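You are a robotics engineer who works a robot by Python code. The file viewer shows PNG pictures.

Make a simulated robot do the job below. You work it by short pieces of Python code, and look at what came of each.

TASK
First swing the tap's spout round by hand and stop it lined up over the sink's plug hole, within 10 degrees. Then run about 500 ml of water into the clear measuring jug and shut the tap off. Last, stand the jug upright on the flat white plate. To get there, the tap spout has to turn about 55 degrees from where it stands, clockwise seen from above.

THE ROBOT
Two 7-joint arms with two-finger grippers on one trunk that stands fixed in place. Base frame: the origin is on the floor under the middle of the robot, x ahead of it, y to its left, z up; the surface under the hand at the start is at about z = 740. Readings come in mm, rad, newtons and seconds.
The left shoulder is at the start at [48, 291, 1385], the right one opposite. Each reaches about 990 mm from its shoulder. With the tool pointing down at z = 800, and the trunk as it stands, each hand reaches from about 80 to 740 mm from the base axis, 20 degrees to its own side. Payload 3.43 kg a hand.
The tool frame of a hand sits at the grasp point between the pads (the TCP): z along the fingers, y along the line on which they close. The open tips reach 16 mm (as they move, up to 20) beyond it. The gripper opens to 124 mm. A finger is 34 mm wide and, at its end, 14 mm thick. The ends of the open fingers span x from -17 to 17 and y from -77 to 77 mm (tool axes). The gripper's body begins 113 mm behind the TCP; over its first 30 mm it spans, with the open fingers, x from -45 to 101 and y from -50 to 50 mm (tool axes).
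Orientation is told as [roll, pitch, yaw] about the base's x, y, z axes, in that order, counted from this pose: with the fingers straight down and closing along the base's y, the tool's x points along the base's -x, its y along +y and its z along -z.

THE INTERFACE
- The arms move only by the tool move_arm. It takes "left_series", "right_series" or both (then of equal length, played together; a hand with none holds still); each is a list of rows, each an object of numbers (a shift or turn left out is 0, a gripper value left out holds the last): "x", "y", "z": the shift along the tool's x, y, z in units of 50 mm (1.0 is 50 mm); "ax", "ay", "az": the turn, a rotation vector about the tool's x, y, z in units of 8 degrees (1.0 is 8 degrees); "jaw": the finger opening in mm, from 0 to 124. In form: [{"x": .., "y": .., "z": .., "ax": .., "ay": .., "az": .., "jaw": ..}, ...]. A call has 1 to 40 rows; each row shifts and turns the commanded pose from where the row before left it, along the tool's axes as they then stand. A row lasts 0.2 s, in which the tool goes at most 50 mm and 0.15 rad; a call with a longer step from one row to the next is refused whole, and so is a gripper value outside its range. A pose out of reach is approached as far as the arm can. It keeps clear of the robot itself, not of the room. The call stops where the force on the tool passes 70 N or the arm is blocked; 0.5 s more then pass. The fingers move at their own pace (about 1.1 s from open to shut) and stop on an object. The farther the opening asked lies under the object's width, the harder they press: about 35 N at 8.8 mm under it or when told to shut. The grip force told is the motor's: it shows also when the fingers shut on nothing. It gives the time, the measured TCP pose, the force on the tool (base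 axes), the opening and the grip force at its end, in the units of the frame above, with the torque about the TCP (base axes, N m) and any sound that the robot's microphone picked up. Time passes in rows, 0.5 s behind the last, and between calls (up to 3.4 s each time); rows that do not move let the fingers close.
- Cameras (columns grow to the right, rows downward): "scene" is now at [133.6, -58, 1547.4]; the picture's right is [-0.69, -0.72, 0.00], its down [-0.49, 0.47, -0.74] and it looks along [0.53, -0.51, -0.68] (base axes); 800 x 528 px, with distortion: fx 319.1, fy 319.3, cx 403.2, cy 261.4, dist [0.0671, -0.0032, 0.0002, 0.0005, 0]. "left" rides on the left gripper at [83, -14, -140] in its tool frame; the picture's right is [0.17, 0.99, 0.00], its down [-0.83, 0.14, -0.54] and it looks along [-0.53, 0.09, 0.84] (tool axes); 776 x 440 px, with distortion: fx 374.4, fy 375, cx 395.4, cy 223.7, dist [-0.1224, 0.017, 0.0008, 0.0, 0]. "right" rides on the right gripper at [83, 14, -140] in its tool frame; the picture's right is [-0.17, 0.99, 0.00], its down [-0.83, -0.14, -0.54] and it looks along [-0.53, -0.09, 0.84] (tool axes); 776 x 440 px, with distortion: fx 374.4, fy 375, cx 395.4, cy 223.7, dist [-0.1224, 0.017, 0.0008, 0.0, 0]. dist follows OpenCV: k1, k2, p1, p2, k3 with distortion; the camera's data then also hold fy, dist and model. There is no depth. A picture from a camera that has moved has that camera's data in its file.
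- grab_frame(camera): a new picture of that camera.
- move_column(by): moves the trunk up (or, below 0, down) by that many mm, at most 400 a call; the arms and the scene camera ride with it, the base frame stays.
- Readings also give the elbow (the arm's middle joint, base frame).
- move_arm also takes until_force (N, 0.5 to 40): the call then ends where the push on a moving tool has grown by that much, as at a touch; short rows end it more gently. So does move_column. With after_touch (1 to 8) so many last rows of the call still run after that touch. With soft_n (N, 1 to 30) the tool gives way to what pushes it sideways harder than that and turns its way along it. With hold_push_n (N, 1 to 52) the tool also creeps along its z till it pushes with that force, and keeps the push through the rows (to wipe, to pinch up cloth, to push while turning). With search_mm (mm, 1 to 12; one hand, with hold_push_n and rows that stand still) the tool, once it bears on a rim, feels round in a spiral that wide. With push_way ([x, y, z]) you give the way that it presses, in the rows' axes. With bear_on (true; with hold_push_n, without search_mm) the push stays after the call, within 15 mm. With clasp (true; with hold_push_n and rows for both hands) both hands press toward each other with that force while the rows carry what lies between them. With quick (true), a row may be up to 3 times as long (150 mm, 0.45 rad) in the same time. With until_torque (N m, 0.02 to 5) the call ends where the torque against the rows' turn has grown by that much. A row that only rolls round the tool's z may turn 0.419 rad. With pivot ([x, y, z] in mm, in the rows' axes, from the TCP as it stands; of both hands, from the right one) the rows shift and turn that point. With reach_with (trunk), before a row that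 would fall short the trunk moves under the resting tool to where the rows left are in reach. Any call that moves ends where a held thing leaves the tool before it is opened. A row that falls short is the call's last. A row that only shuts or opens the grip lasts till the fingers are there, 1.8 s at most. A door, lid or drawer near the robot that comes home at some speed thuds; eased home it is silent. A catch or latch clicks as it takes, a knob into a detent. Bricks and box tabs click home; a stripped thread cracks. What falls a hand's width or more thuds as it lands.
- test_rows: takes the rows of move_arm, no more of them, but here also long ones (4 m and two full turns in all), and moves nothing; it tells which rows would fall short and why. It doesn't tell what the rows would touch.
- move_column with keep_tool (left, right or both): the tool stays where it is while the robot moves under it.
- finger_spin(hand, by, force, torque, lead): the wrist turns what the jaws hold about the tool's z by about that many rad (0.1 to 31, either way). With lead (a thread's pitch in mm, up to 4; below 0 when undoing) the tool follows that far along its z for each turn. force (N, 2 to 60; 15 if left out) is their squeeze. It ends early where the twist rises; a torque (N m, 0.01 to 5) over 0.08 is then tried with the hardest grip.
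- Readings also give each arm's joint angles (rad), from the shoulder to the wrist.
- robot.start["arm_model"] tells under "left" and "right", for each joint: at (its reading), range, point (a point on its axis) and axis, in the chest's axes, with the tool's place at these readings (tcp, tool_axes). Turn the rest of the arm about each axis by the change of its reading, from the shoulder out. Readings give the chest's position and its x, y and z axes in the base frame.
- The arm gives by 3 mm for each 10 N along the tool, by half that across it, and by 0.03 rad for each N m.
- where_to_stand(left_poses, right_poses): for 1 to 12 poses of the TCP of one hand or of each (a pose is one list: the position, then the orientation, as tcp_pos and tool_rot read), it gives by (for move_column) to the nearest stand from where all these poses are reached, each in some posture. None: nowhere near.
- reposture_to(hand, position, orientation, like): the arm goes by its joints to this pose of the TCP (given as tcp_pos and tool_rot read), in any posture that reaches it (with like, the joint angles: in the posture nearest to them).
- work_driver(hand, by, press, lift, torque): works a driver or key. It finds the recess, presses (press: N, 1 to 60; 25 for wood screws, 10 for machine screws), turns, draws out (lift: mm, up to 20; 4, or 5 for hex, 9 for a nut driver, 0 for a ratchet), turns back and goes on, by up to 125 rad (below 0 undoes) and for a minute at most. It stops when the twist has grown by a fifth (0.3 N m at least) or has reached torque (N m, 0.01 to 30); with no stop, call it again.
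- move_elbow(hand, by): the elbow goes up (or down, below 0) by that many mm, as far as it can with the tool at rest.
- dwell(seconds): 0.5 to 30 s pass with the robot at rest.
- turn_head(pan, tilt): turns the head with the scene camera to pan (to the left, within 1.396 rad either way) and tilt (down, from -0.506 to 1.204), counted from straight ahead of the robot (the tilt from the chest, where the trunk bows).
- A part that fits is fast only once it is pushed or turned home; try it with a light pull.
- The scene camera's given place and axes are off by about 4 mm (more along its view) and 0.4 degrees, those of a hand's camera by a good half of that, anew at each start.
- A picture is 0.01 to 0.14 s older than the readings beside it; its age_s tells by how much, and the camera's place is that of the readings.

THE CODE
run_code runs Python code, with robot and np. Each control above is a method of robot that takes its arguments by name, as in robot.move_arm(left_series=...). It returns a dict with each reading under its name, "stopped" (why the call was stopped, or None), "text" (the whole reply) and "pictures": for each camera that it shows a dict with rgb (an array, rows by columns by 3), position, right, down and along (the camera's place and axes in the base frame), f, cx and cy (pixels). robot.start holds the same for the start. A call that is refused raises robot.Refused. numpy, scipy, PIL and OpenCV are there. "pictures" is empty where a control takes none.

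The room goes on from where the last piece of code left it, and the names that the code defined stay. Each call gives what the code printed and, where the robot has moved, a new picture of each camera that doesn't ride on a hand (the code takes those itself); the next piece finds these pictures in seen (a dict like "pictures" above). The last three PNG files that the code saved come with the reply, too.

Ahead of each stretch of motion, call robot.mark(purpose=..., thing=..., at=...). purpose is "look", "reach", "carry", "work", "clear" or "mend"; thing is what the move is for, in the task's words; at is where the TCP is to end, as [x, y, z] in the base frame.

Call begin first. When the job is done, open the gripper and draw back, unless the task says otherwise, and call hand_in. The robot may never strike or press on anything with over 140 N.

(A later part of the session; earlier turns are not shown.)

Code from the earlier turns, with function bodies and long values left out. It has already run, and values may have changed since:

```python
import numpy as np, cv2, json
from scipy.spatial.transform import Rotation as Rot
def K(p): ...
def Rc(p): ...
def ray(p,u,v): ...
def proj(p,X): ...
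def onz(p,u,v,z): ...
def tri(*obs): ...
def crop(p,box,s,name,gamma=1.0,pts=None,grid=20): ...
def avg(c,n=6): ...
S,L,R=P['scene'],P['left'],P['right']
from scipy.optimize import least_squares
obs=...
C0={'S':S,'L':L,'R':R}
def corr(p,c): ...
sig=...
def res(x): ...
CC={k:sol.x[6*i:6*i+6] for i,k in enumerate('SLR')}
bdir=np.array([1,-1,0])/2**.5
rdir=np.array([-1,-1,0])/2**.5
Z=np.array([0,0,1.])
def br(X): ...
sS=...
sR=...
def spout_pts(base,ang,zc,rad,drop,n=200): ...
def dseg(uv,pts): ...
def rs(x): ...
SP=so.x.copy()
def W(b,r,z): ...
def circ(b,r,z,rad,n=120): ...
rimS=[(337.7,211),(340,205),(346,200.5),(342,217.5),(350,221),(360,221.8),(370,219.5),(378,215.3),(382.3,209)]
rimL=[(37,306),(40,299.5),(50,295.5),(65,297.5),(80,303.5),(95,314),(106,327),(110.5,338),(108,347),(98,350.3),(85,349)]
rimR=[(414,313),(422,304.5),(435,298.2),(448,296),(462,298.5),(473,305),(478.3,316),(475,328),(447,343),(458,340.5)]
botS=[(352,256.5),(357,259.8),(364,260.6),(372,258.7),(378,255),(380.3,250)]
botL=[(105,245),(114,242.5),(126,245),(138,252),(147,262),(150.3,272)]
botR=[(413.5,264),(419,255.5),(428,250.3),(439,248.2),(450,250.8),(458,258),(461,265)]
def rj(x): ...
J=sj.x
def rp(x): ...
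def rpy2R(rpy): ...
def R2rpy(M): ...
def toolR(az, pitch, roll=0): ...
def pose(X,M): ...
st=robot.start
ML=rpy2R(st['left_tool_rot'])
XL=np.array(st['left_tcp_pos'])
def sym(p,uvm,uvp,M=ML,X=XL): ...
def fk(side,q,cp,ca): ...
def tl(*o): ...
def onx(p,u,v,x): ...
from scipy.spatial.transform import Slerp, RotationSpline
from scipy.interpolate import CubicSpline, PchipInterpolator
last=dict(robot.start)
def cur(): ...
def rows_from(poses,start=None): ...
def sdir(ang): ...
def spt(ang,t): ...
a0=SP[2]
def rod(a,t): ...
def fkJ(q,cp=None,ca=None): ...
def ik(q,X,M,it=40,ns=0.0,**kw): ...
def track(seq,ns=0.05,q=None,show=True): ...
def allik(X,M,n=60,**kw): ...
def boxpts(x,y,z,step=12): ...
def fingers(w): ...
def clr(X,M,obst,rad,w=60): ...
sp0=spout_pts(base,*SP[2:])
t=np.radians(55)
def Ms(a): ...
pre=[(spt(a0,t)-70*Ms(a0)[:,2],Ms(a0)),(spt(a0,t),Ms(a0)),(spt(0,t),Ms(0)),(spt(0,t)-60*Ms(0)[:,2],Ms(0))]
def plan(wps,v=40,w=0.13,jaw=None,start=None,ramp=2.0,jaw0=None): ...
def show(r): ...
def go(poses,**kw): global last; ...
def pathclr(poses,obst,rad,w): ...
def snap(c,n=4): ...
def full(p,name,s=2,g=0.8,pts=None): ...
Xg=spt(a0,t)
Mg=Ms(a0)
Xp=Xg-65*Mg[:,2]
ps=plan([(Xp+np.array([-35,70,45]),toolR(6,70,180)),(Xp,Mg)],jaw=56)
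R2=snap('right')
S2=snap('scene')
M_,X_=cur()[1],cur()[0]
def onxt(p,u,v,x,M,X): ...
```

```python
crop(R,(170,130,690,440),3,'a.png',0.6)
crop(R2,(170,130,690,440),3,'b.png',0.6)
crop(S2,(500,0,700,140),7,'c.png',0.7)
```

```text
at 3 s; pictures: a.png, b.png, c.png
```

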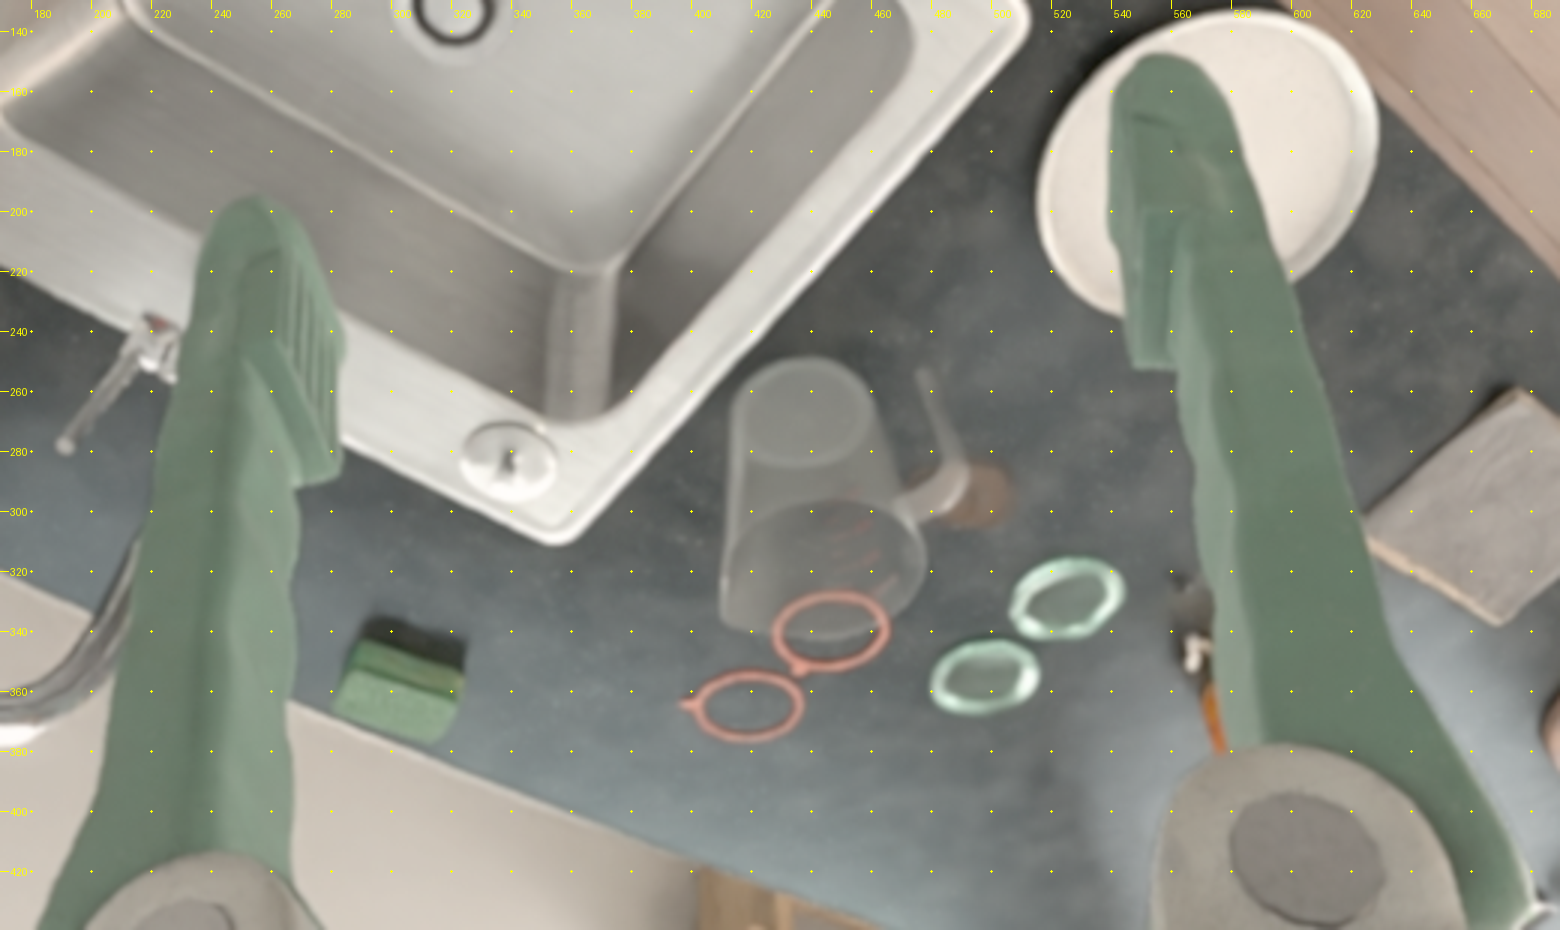

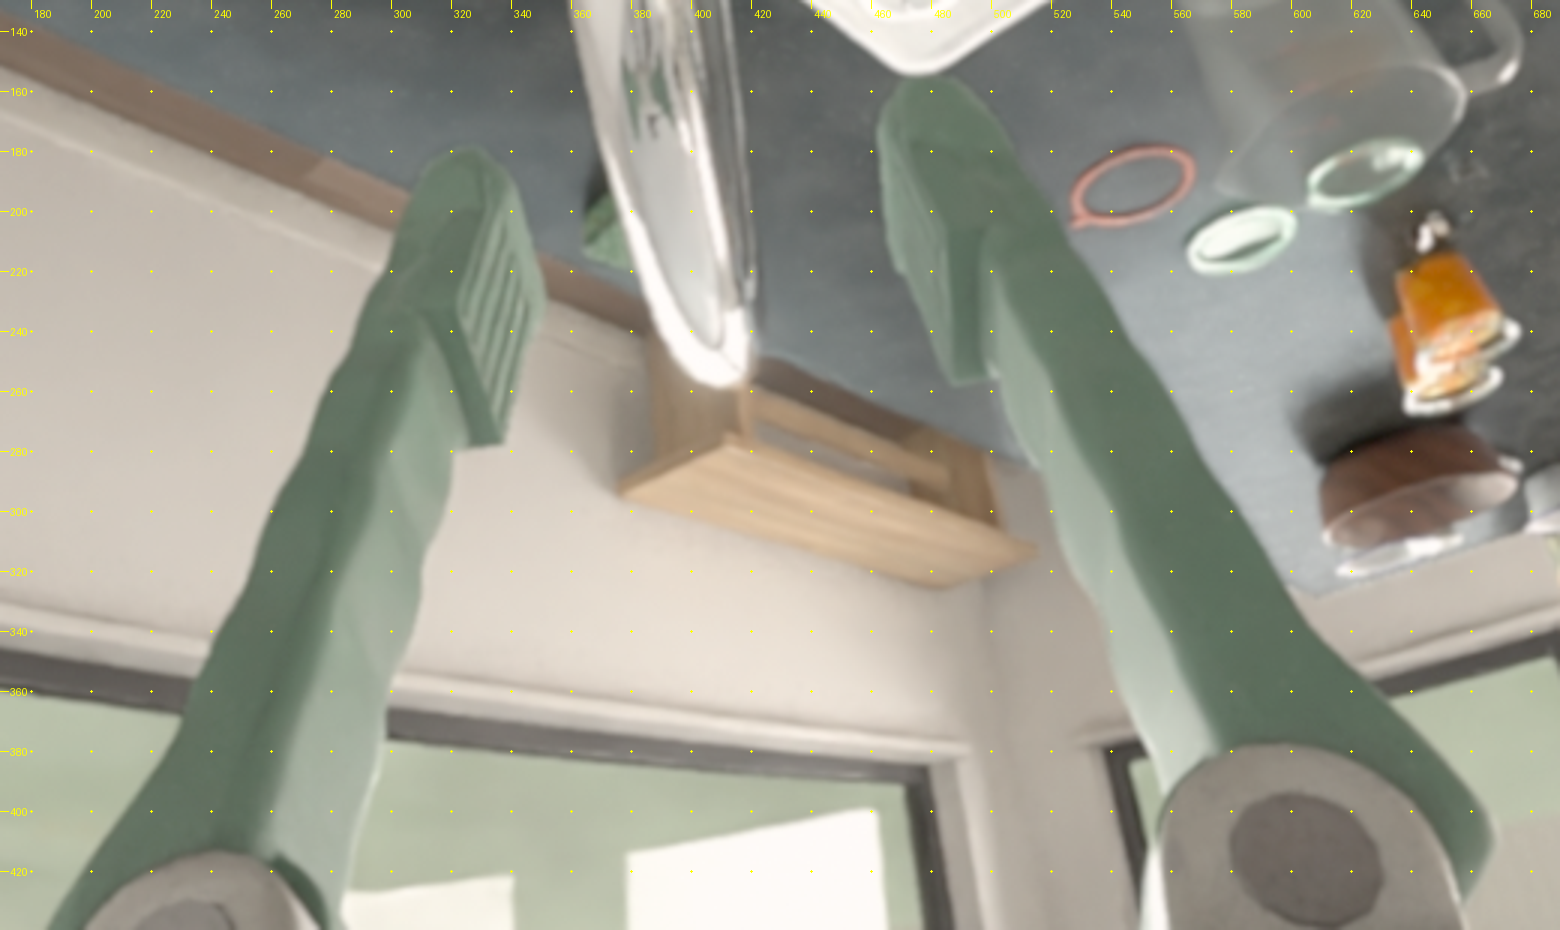

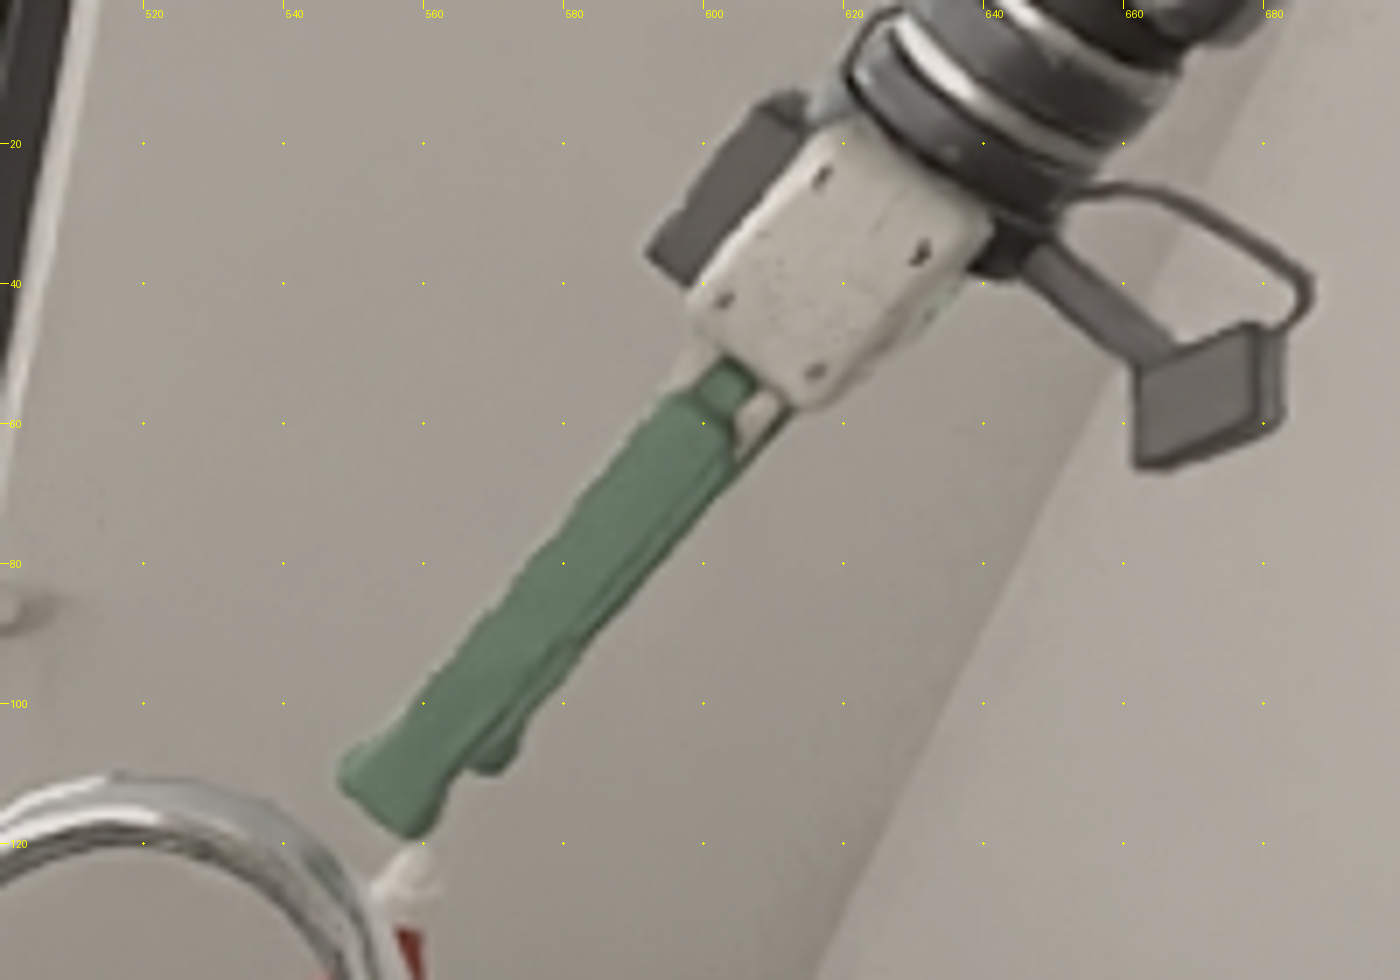

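```python
def raw(c,n=4): return avg(c,n)
R2r=raw('right'); S2r=raw('scene')
V={'S':('S',S),'L':('L',L),'R':('R',R),'R2':('R',R2r)}
for n,uv in {'BL':(474.5,154),'plug':(474,120),'ring2':(547,191.3),'joint':(528.5,203.5),'g1':(583.5,210),'g2':(624.5,187.5),'jsp':(575,192),'htip':(647,105)}.items(): obs[n]['R2']=uv
obs.pop('jb',None)
XR0=np.array(st['right_tcp_pos']);MR0=rpy2R(st['right_tool_rot']); XR2,MR2=cur()
G=[('L',XL,ML,'piv',1,-1,(206.5,402.5)),('L',XL,ML,'piv',1,1,(581,432)),('R',XR0,MR0,'piv',1,1,(605,415.5)),('S',XL,ML,'piv',1,-1,(246,285)),('S',XL,ML,'piv',1,1,(123,347))]
G+=[('L',XL,ML,'pad',*a) for a in [(1,-1,(252,194)),(-1,-1,(254,245)),(1,1,(533,234)),(-1,1,(517,280))]]
G+=[('R',XR0,MR0,'pad',*a) for a in [(1,-1,(263,241)),(-1,-1,(283,288)),(1,1,(549,199)),(-1,1,(548,252))]]
G+=[('S',XL,ML,'pad',*a) for a in [(1,-1,(293,331)),(-1,-1,(281,318)),(1,1,(156.5,422)),(-1,1,(150,399))]]
G+=[('S',XR0,MR0,'pad',*a) for a in [(-1,-1,(555,100.5)),(1,-1,(573.5,104.5)),(1,1,(525.5,128))]]
G+=[('R2',XR2,MR2,'pad2',*a) for a in [(1,-1,(321,231)),(-1,-1,(337,277)),(1,1,(486,205)),(-1,1,(487,257))]]
def fproj(p,X):
    c=(np.atleast_2d(X)-p['position'])@Rc(p).T; x=c[:,0]/c[:,2];y=c[:,1]/c[:,2];k1,k2,p1,p2,k3=p['dist'];r2=x*x+y*y;f=1+k1*r2+k2*r2*r2
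    return np.c_[p['f']*(x*f+2*p1*x*y+p2*(r2+2*x*x))+p['cx'],p['fy']*(y*f+p1*(r2+2*y*y)+2*p2*x*y)+p['cy']]
def raydist(p,uvs,pts):
    o=[]
    for uv in uvs:
        c,d=ray(p,*uv); e=pts-c; al=e@d; dd=np.linalg.norm(e-al[:,None]*d,axis=1); i=dd.argmin(); o.append((dd[i],al[i]/p['f']))
    return np.array(o).T
silR2=[(351,3),(348,40),(351.5,80),(358,120),(367,160),(377,200),(387,235),(397,253),(409,258.5),(422,230),(419,180),(414,140),(408,105),(378,3),(384,35),(389,70)]
silS=[(518,110.3),(518,119),(477,153),(484,153),(548.5,150),(559.5,150)]
rimR2=[(598,165),(615,156),(632,152),(645,151),(654,155),(658.5,162),(655,171)]; botR2=[(560,122),(563,111),(572,102),(585,94.5),(599,92),(608,95)]
names=list(obs)
def unpack(x): return {k:x[6*i:6*i+6] for i,k in enumerate('SLR')},x[18:25],x[25:32],x[32:38],x[38:].reshape(-1,3)
def res2(x,dbg=False):
    cs,g,s_,j,X=unpack(x); cam={k:corr(p,cs[c]) for k,(c,p) in V.items()}; r={'prior':np.concatenate([cs[k]/sig[k] for k in cs])}
    r['pts']=np.concatenate([(fproj(cam[c],Xi)[0]-uv)/0.6 for n,Xi in zip(names,X) for c,uv in obs[n].items()])
    d=g[4:6]-g[1:3]; c_,s2=np.cos(g[6]),np.sin(g[6]); F={'piv':g[:3],'pad':g[3:6],'pad2':np.r_[g[3],g[1]+d[0]*c_-d[1]*s2,g[2]+d[0]*s2+d[1]*c_]}
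    r['grip']=np.concatenate([(fproj(cam[v],Xt+Mt@(F[k]*[sx,sy,1]))[0]-uv)/1.0 for v,Xt,Mt,k,sx,sy,uv in G])
    b_=W(s_[0],s_[1],0); pts=spout_pts(b_,*s_[2:6],n=160)
    a=raydist(cam['R2'],silR2,pts); b=raydist(cam['S'],silS,pts)
    r['spout']=np.r_[dseg(fproj(cam['S'],pts),sS)/.6,dseg(fproj(cam['R'],pts),sR),(fproj(cam['S'],b_+Z*(j[5]+4))[0]-(468.9,219.3))/.6,fproj(cam['S'],pts[-1])[0]-(546.8,180),(fproj(cam['R'],pts[-1])[0]-(138,221))/2,(a[0]-s_[6])/a[1],(b[0]-s_[6])/b[1]/.6]
    top=circ(j[0],j[1],j[2],j[3],60);bot=circ(j[0],j[1],j[5],j[4],60)
    r['jug']=np.concatenate([dseg(fproj(cam[v],c),u) for v,c,u in [('S',top,rimS),('L',top,rimL),('R',top,rimR),('R2',top,rimR2),('S',bot,botS),('L',bot,botL),('R',bot,botR),('R2',bot,botR2)]])/0.7
    return r if dbg else np.concatenate(list(r.values()))
sig={'S':np.array([4,4,6,.007,.007,.007]),'L':np.array([2.3,2.3,3.5,.004,.004,.004]),'R':np.array([2.3,2.3,3.5,.004,.004,.004])}
X0=np.array([tri(*[(corr(V[c][1],CC[V[c][0]]),*uv) for c,uv in obs[n].items()])[0] for n in names])
x0=np.r_[CC['S'],CC['L'],CC['R'],[13,38,-104,12,56,-22,.3],SP,11.5,J,914,X0.ravel()]
so2=least_squares(res2,x0,x_scale='jac',loss='soft_l1',max_nfev=25)
CC,g,s_,j,X=unpack(so2.x); print(CC,'\ng',g,'\nspout',s_,np.degrees(s_[2]),'\njug',j)
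for n,Xi in zip(names,X): print(n,br(Xi))
print({k:(round(float(np.sqrt((v**2).mean())),2),round(float(np.abs(v).max()),1)) for k,v in res2(so2.x,True).items()})
```

```text
{'S': array([-0.594,  4.717,  3.745,  0.004, -0.004, -0.003]), 'L': array([ 2.722, -0.02 , -4.774,  0.002,  0.005, -0.002]), 'R': array([-4.625, -2.375, -4.226, -0.   ,  0.002, -0.003])} 
g [  15.782   37.986 -106.191   12.23    56.127  -22.079    0.285] 
spout [1020.804  150.144    0.957 1165.748   96.068   46.233   10.585] 54.82690603973009 
jug [ 865.687 -185.323 1056.207   59.752   49.663  910.855]
drain [817.1 150.9 739.2]
tab [1171.7 -301.   911.6]
joint [1080.9 -354.8  909.7]
ring1 [1142.4 -349.8  911.5]
ring2 [1027.8 -345.4  910.6]
g1 [ 997.6 -489.5  913.9]
g2 [ 888.8 -475.7  915.1]
FL [ 568.3 -114.3  908.7]
BL [1067.1 -111.5  912.1]
plug [1016.   -39.4  913.4]
jsp [ 933.9 -162.9 1055.7]
htip [ 775.9 -209.7  940.6]
lt [1022.3  217.3 1067.3]
lb [1020.6  212.5  979.5]
red [1006.8  209.6  962.3]
{'prior': (0.93, 2.0), 'pts': (0.62, 1.9), 'grip': (1.04, 3.6), 'spout': (0.88, 2.7), 'jug': (0.65, 1.9)}
at 3 s; pictures: none, as the robot has not moved
```

```python
SP=s_[:6].copy(); J=j.copy(); base=W(SP[0],SP[1],0); a0=SP[2]; PT=dict(zip(names,X))
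S1,L1,R1=[corr(C0[k],CC[k]) for k in 'SLR']
proj=fproj
sp0=spout_pts(base,*SP[2:]); sp1=spout_pts(base,0,*SP[3:])
Xg=spt(a0,t); Mg=Ms(a0)
ps=plan([(Xg-35*Mg[:,2],Mg),(Xg,Mg)],v=25); print(len(ps),pathclr(ps,sp0,10.6,56))
ps.append((Xg,Mg,12)); 
robot.mark(purpose='reach',thing="tap's spout",at=[float(v) for v in Xg])
r=go(ps)
R3=snap('right'); full(R3,'a.png',pts=proj(R3,sp0[::8]))
```

```text
5 [83 15]
t 5.3 stopped None tcp [469.0, -855.2, 1241.5] [ 936.4  273.1 1241.5] rot [0.003, -0.437, 0.167] F [4.2, 0.5, -0.5] T [-0.02, -0.09, -0.04] w 16.7 18.9 q [-0.031, 2.058, -0.187, 0.965, -0.798, 0.901, 1.328] chest [30.4, -1.5, 1390.6]
{"right joints allow a turn about the tool's z of": [2.269, -6.109]}
at 5 s; pictures: scene, a.png
```

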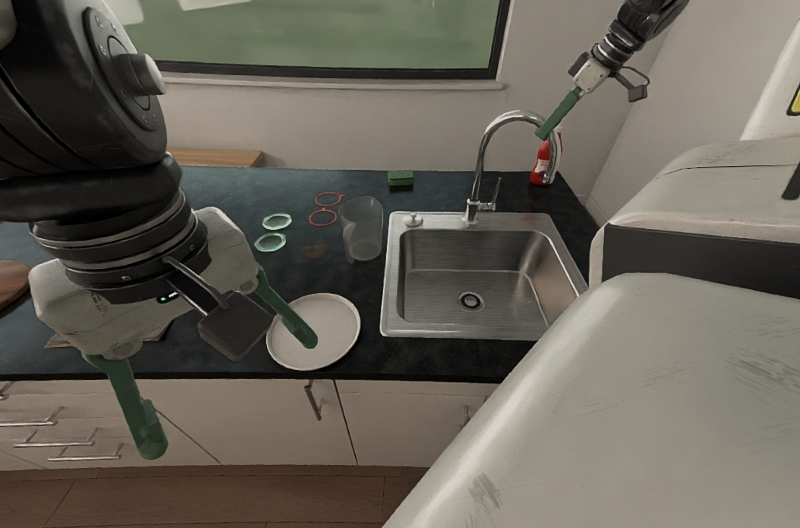

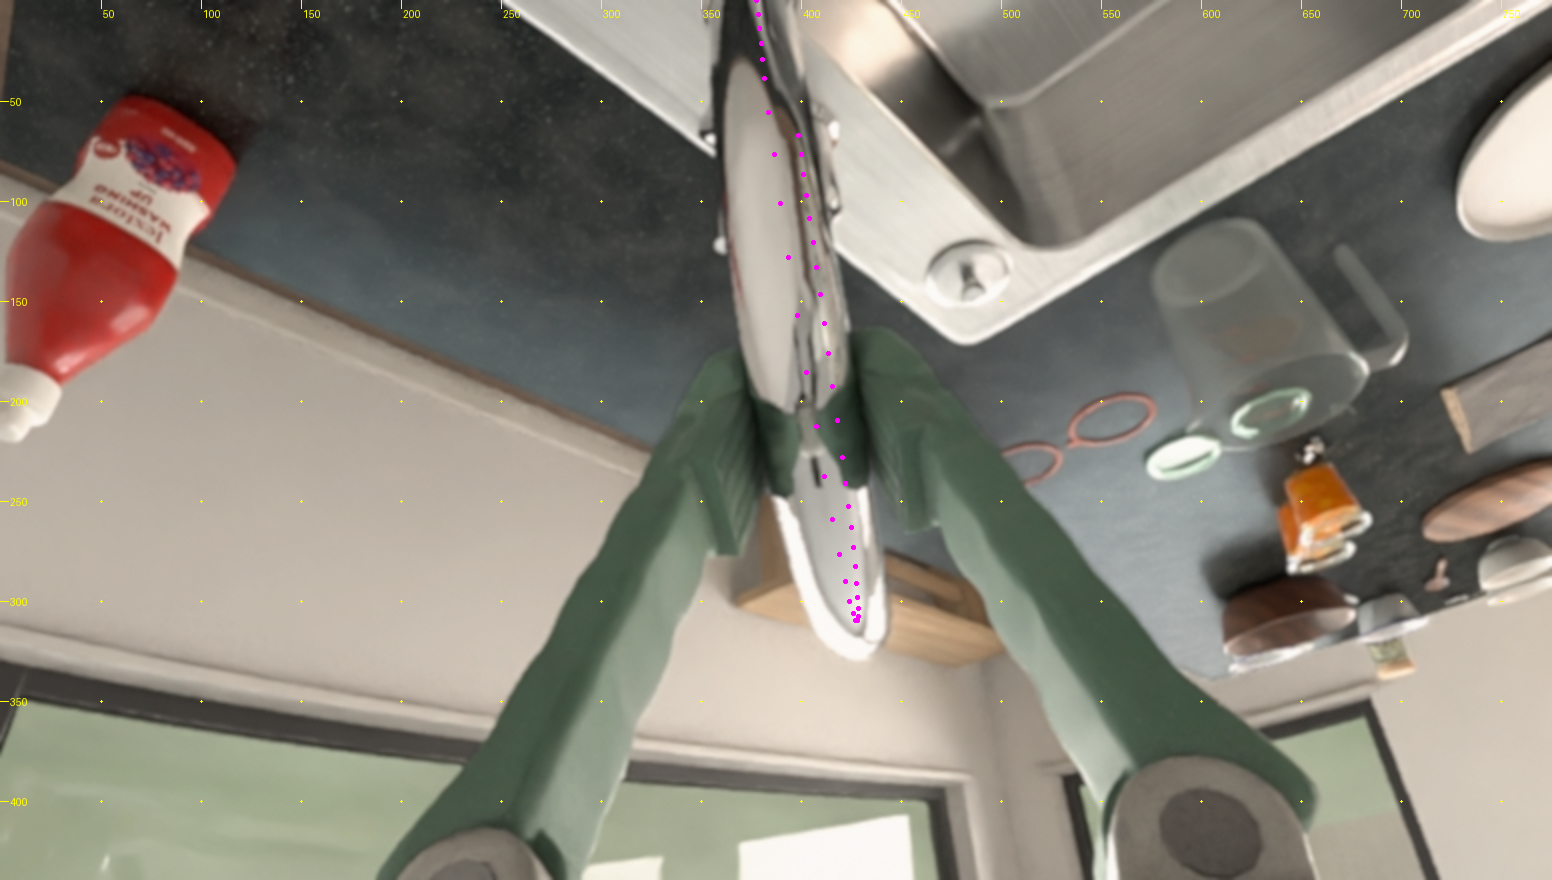

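```python
def ease(n,ramp=2.0):
    k=np.arange(n)+.5; s=np.minimum(1,np.minimum(k,n-k)/ramp); return np.cumsum(s)/s.sum()
Xc,Mc=cur(); acur=np.arctan2((Xc-base)@rdir,-(Xc-base)@bdir); print(np.degrees(acur))
ps=[]
for u in ease(13):
    Rz=Rot.from_rotvec(-Z*acur*u).as_matrix(); ps.append((base+Rz@(Xc-base),Rz@Mc,None))
print(robot.test_rows(right_series=rows_from(ps))['text'])
robot.mark(purpose='work',thing="tap's spout",at=[float(v) for v in ps[-1][0]])
r=go(ps); print(r['text'])
R4=snap('right'); S4=snap('scene'); full(R4,'a.png',pts=proj(R4,sp1[::8])); crop(R4,(280,20,460,180),7,'b.png',0.8); crop(S4,(420,100,560,330),5,'c.png',0.8,pts=proj(S4,sp1[::8]))
```

```text
55.513199495512765
every row is in reach
t 8.2 stopped None tcp [509.5, -724.6, 1240.7] [ 872.6  152.1 1240.7] rot [-0.007, -0.438, -0.796] F [5.4, -5.8, -1.4] T [-0.05, -0.05, -0.07] w 16.2 15.5 q [0.038, 2.119, 0.127, 1.623, -1.119, 0.122, 2.667] chest [30.6, -1.5, 1390.3]
{"right joints allow a turn about the tool's z of": [0.349, -5.934]}
clock: 8.2
left_tcp_pos: [352.6, -51.7, 1256.9]
left_tool_rot: [0.003, 0.0, 0.001]
left_ft_force: [0.5, 0.1, 0.0]
left_ft_torque: [0.01, 0.03, 0.02]
left_width: 124.0
left_finger_force: 0.1
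left_joint angles: [2.557, -0.058, -1.627, 1.862, -1.26, 0.602, -2.716]
left_elbow: [349.9, 237.7, 1618.5]
right_tcp_pos: [509.5, -724.6, 1240.7]
right_tool_rot: [-0.007, -0.438, -0.796]
right_ft_force: [5.4, -5.8, -1.4]
right_ft_torque: [-0.05, -0.05, -0.07]
right_width: 16.2
right_finger_force: 15.5
right_joint angles: [0.038, 2.119, 0.127, 1.623, -1.119, 0.122, 2.667]
right_elbow: [138.2, -618.5, 1570.5]
right joints allow a turn about the tool's z of: [0.349, -5.934]
trunk travel left (down, up): [-532.0, 59.0]
chest position: [30.6, -1.5, 1390.3]
chest axes: [[0.9482, 0.0002, -0.3178], [0.0001, 1.0, 0.0011], [0.3178, -0.001, 0.9482]]
head pan, tilt: [-0.761, 0.745]
at 8 s; pictures: scene, a.png, b.png, c.png
```

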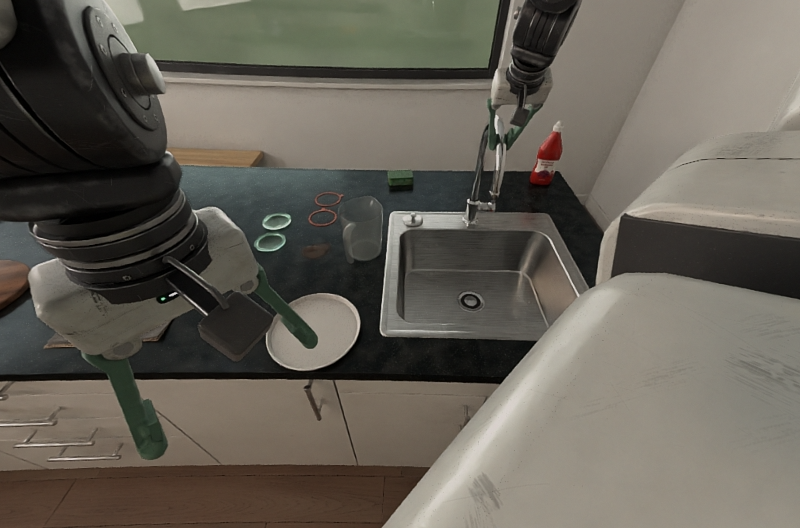

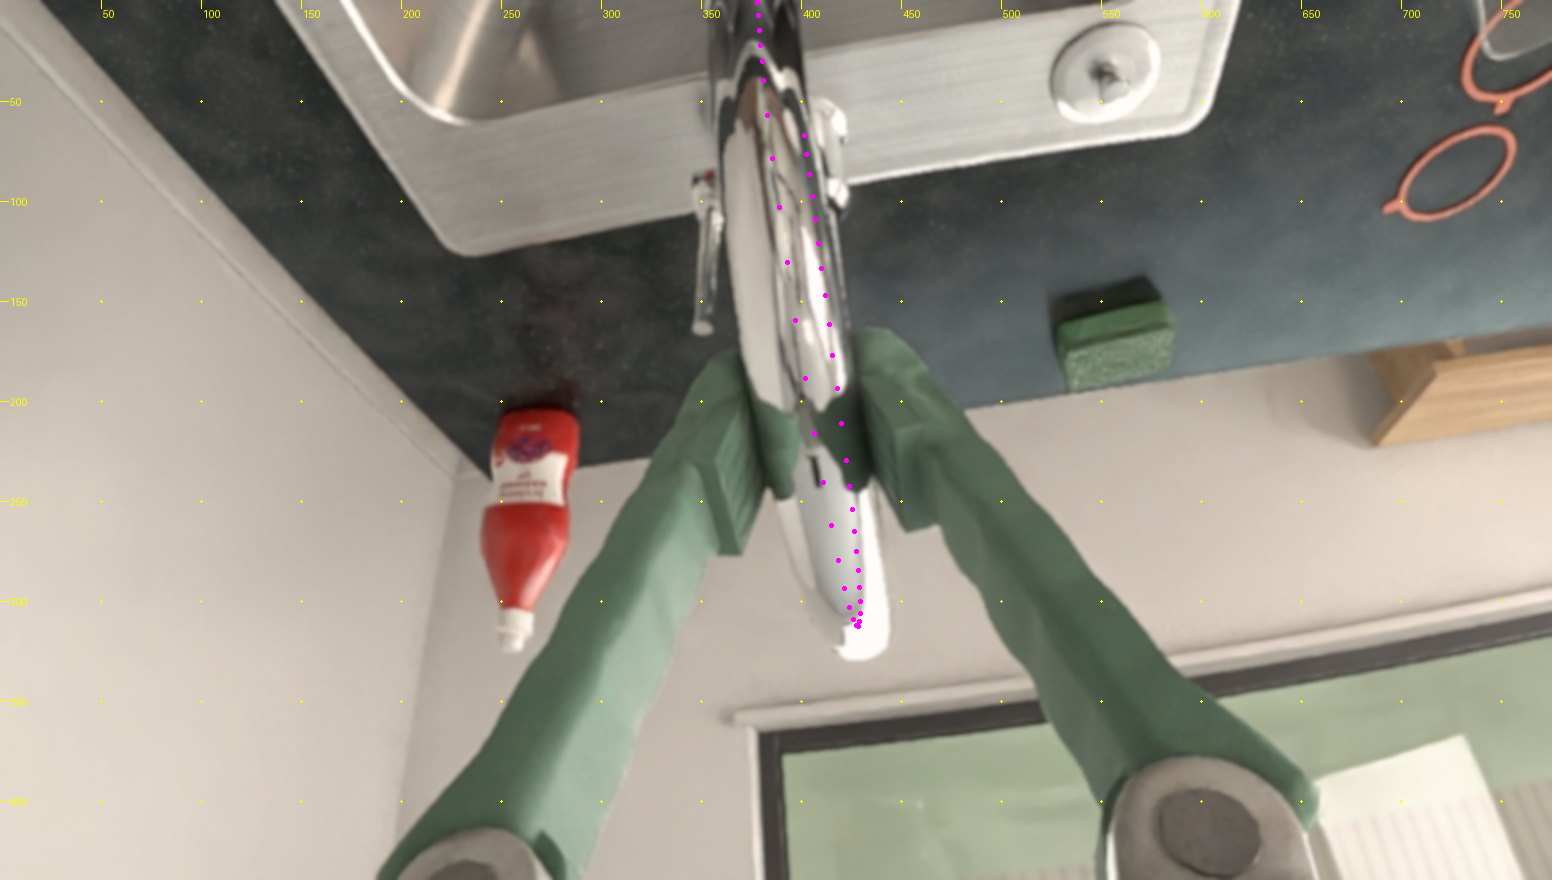

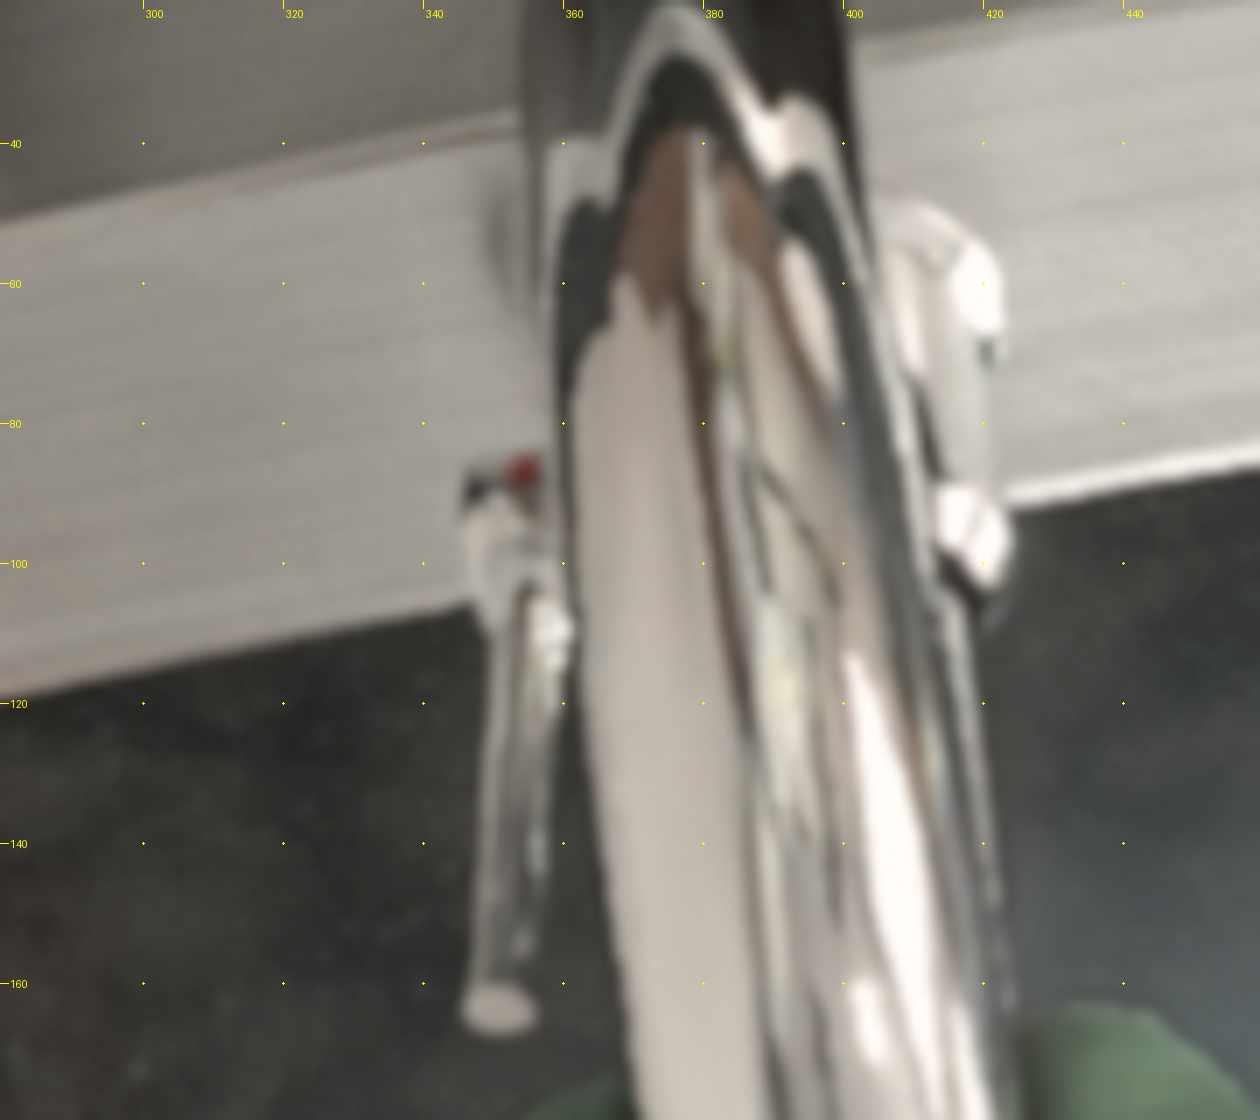

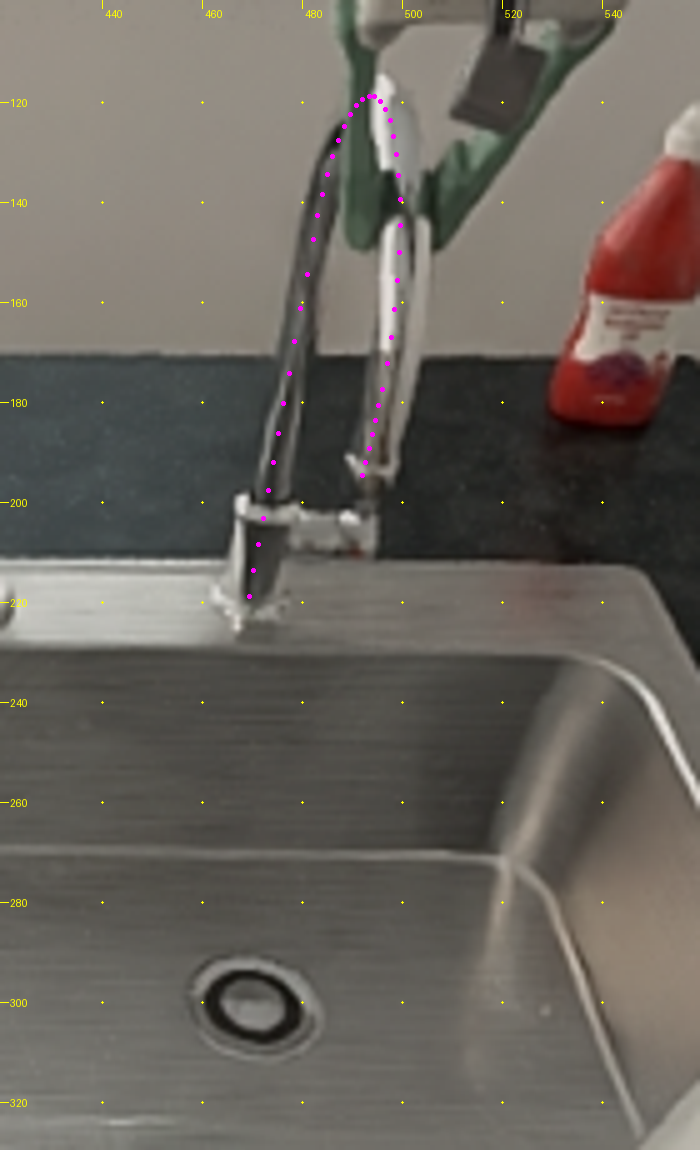

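```python
R4r=raw('right')
Xc,Mc=cur()
azj,pj=-20,52
def hdir(az): return np.array([np.cos(np.radians(az)),np.sin(np.radians(az)),0])
def jugmodel(b,r,z0,haz):
    o=[circ(b,r,z0+h,49.2+h/146*10.1,90) for h in np.linspace(0,146,40)]
    c=W(b,r,z0); hd=hdir(haz); sd=hdir(haz+90)
    o.append([c+hd*rr+sd*s+Z*h for s in(-9,0,9) for rr,h in [(60,142),(70,143),(80,142),(90,137),(97,125),(98,110),(98,90),(97,70),(96,50),(95,28)]])
    return np.vstack(o)
jugpts=jugmodel(J[0],J[1],910,151)
Mj=toolR(azj,pj,180); Xj=W(J[0],J[1],910+76)-20*hdir(azj); Xp=Xj-110*Mj[:,2]
X1=Xc-42*Mc[:,2]
p1=[(Xc,Mc,50)]+plan([(X1,Mc)],v=30,ramp=0,jaw=60)
p2=plan([(W(820,95,1285),toolR(-38,63,180)),(W(775,-70,1190),toolR(-25,56,180)),(Xp,Mj)],start=(X1,Mc),jaw=124,v=45)
print(len(p2),[clr(p[0],p[1],sp1,10.6,w) for p,w in zip(p1+p2[:8],[50,60,60,82,104,124,124,124,124,124,124])],pathclr(p2,jugpts,0,124))
print(robot.test_rows(right_series=rows_from(p1+p2+[(Xj,Mj)]))['text'])
```

```text
12 [(78, 13), (99, 17), (120, 22), (125, 31), (135, 27), (142, 27), (147, 36), (153, 62), (162, 90), (175, 120), (188, 149)] [114  34]
every row is in reach
at 8 s; pictures: scene
```

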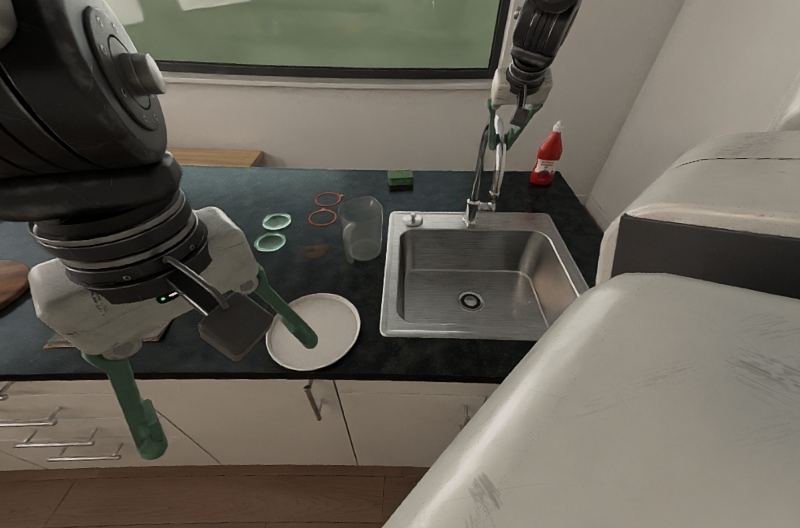

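```python
robot.mark(purpose='clear',thing="tap's spout",at=[float(v) for v in X1])
r=go(p1)
robot.mark(purpose='reach',thing="clear measuring jug",at=[float(v) for v in Xj])
p2=plan([(W(820,95,1287),toolR(-38,63,180)),(W(775,-70,1190),toolR(-25,56,180)),(Xp,Mj)],jaw=124,v=45)
r=go(p2+[p2[-1]]*3); print(r['text']); F_empty=(r['right_ft_force'],r['right_ft_torque'])
R5r=raw('right'); R5=corr(R5r,CC['R']); S5=snap('scene')
full(R5,'a.png',pts=proj(R5,np.vstack([circ(J[0],J[1],J[2],J[3],40),circ(J[0],J[1],J[5],J[4],40)])))
crop(S5,(420,100,560,330),5,'c.png',0.8,pts=proj(S5,sp1[::8]))
```

```text
t 10.5 stopped None tcp [495.7, -708.0, 1280.3] [ 851.1  150.1 1280.3] rot [0.0, -0.439, -0.798] F [0.3, -0.6, 0.3] T [0.02, 0.01, 0.0] w 59.5 0.1 q [0.131, 2.147, 0.134, 1.663, -1.196, 0.166, 2.681] chest [28.9, -0.4, 1390.5]
{"right joints allow a turn about the tool's z of": [0.349, -5.934]}
t 13.7 stopped None tcp [658.9, -450.0, 1072.6] [ 784.1 -147.7 1072.6] rot [0.0, -0.664, -0.352] F [0.6, -0.4, 0.1] T [-0.04, 0.03, 0.01] w 123.9 0.1 q [-0.792, 2.346, 0.693, 1.819, -0.787, -0.454, 2.831] chest [29.0, -0.3, 1390.5]
{'left_mean force': [-0.19, 0.14, -0.18], 'right_mean force': [0.41, 0.03, 0.12], "right joints allow a turn about the tool's z of": [0.175, -5.934]}
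clock: 13.7
left_tcp_pos: [351.5, -51.7, 1255.7]
left_tool_rot: [0.001, 0.0, 0.001]
left_ft_force: [0.0, 0.2, 0.3]
left_mean force: [-0.19, 0.14, -0.18]
left_ft_torque: [-0.01, -0.01, -0.01]
left_width: 124.0
left_finger_force: 0.1
left_joint angles: [2.552, -0.058, -1.628, 1.862, -1.258, 0.599, -2.716]
left_elbow: [349.9, 237.7, 1618.5]
right_tcp_pos: [658.9, -450.0, 1072.6]
right_tool_rot: [0.0, -0.664, -0.352]
right_ft_force: [0.6, -0.4, 0.1]
right_mean force: [0.41, 0.03, 0.12]
right_ft_torque: [-0.04, 0.03, 0.01]
right_width: 123.9
right_finger_force: 0.1
right_joint angles: [-0.792, 2.346, 0.693, 1.819, -0.787, -0.454, 2.831]
right_elbow: [312.0, -554.1, 1488.4]
right joints allow a turn about the tool's z of: [0.175, -5.934]
trunk travel left (down, up): [-531.0, 59.0]
chest position: [29.0, -0.3, 1390.5]
chest axes: [[0.9492, 0.0001, -0.3147], [0.0, 1.0, 0.0001], [0.3147, -0.0001, 0.9492]]
head pan, tilt: [-0.761, 0.745]
at 14 s; pictures: scene, a.png, c.png
```

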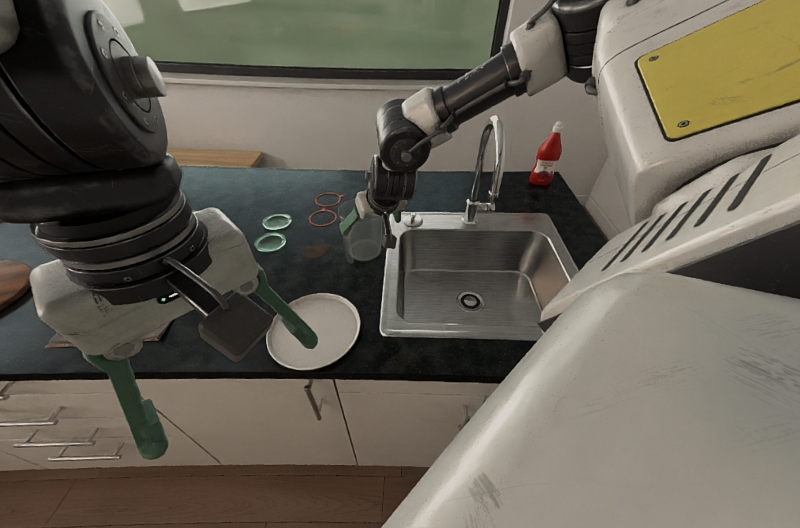

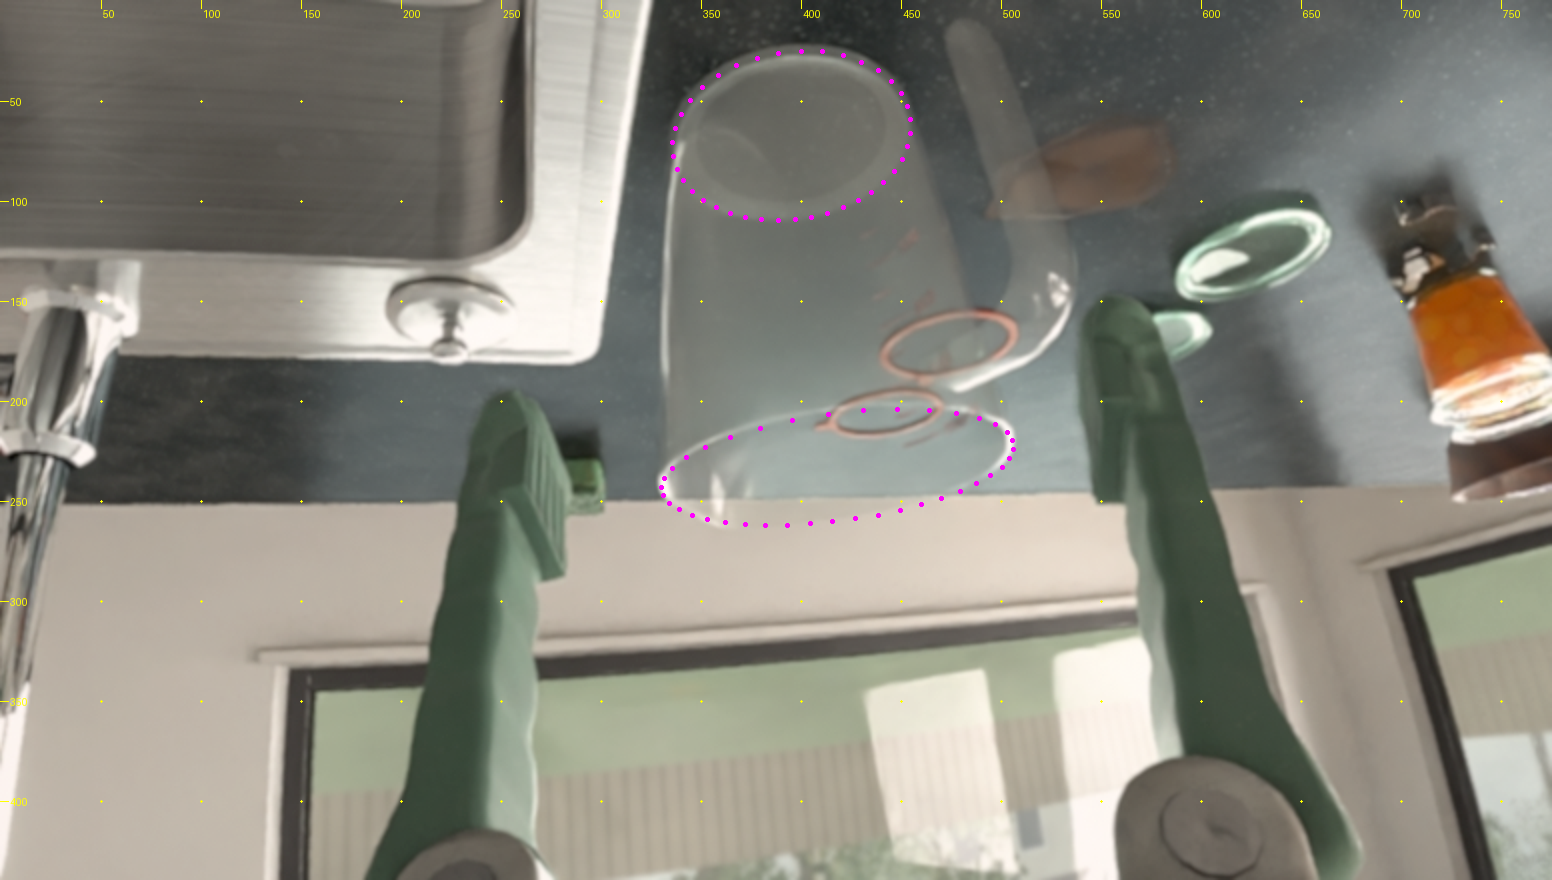

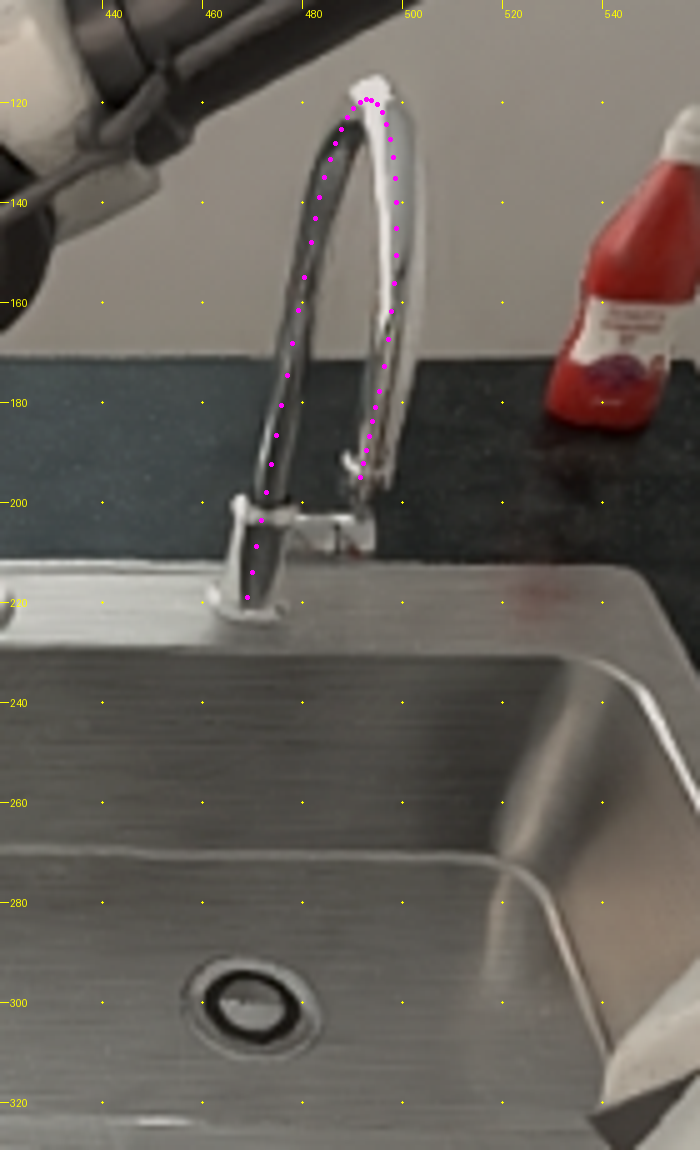

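```python
R5r=raw('right',10); R5=corr(R5r,CC['R'])
def stretch(p,lo_,hi_): 
    a=p['rgb'] if isinstance(p,dict) else p
    return np.clip((a.astype(float)-lo_)/(hi_-lo_)*255,0,255).astype(np.uint8)
crop(stretch(R5,30,200),(315,0,550,275),5,'a.png',1.0,pts=proj(R5,np.vstack([circ(J[0],J[1],J[2],J[3],24),circ(J[0],J[1],J[5],J[4],24)])))
a=R5['rgb'].astype(float); red=np.clip((a[...,0]-a[...,1]+8)*9,0,255).astype(np.uint8); crop(np.dstack([red]*3),(400,50,520,250),6,'b.png')
for d in [60,40,20,10,0,-5]: print(d,clr(Xj-d*Mj[:,2],Mj,jugpts,0,124))
```

```text
60 (64, 16)
40 (44, 11)
20 (24, 7)
10 (15, 6)
0 (5, 4)
-5 (2, 2)
at 14 s; pictures: a.png, b.png
```

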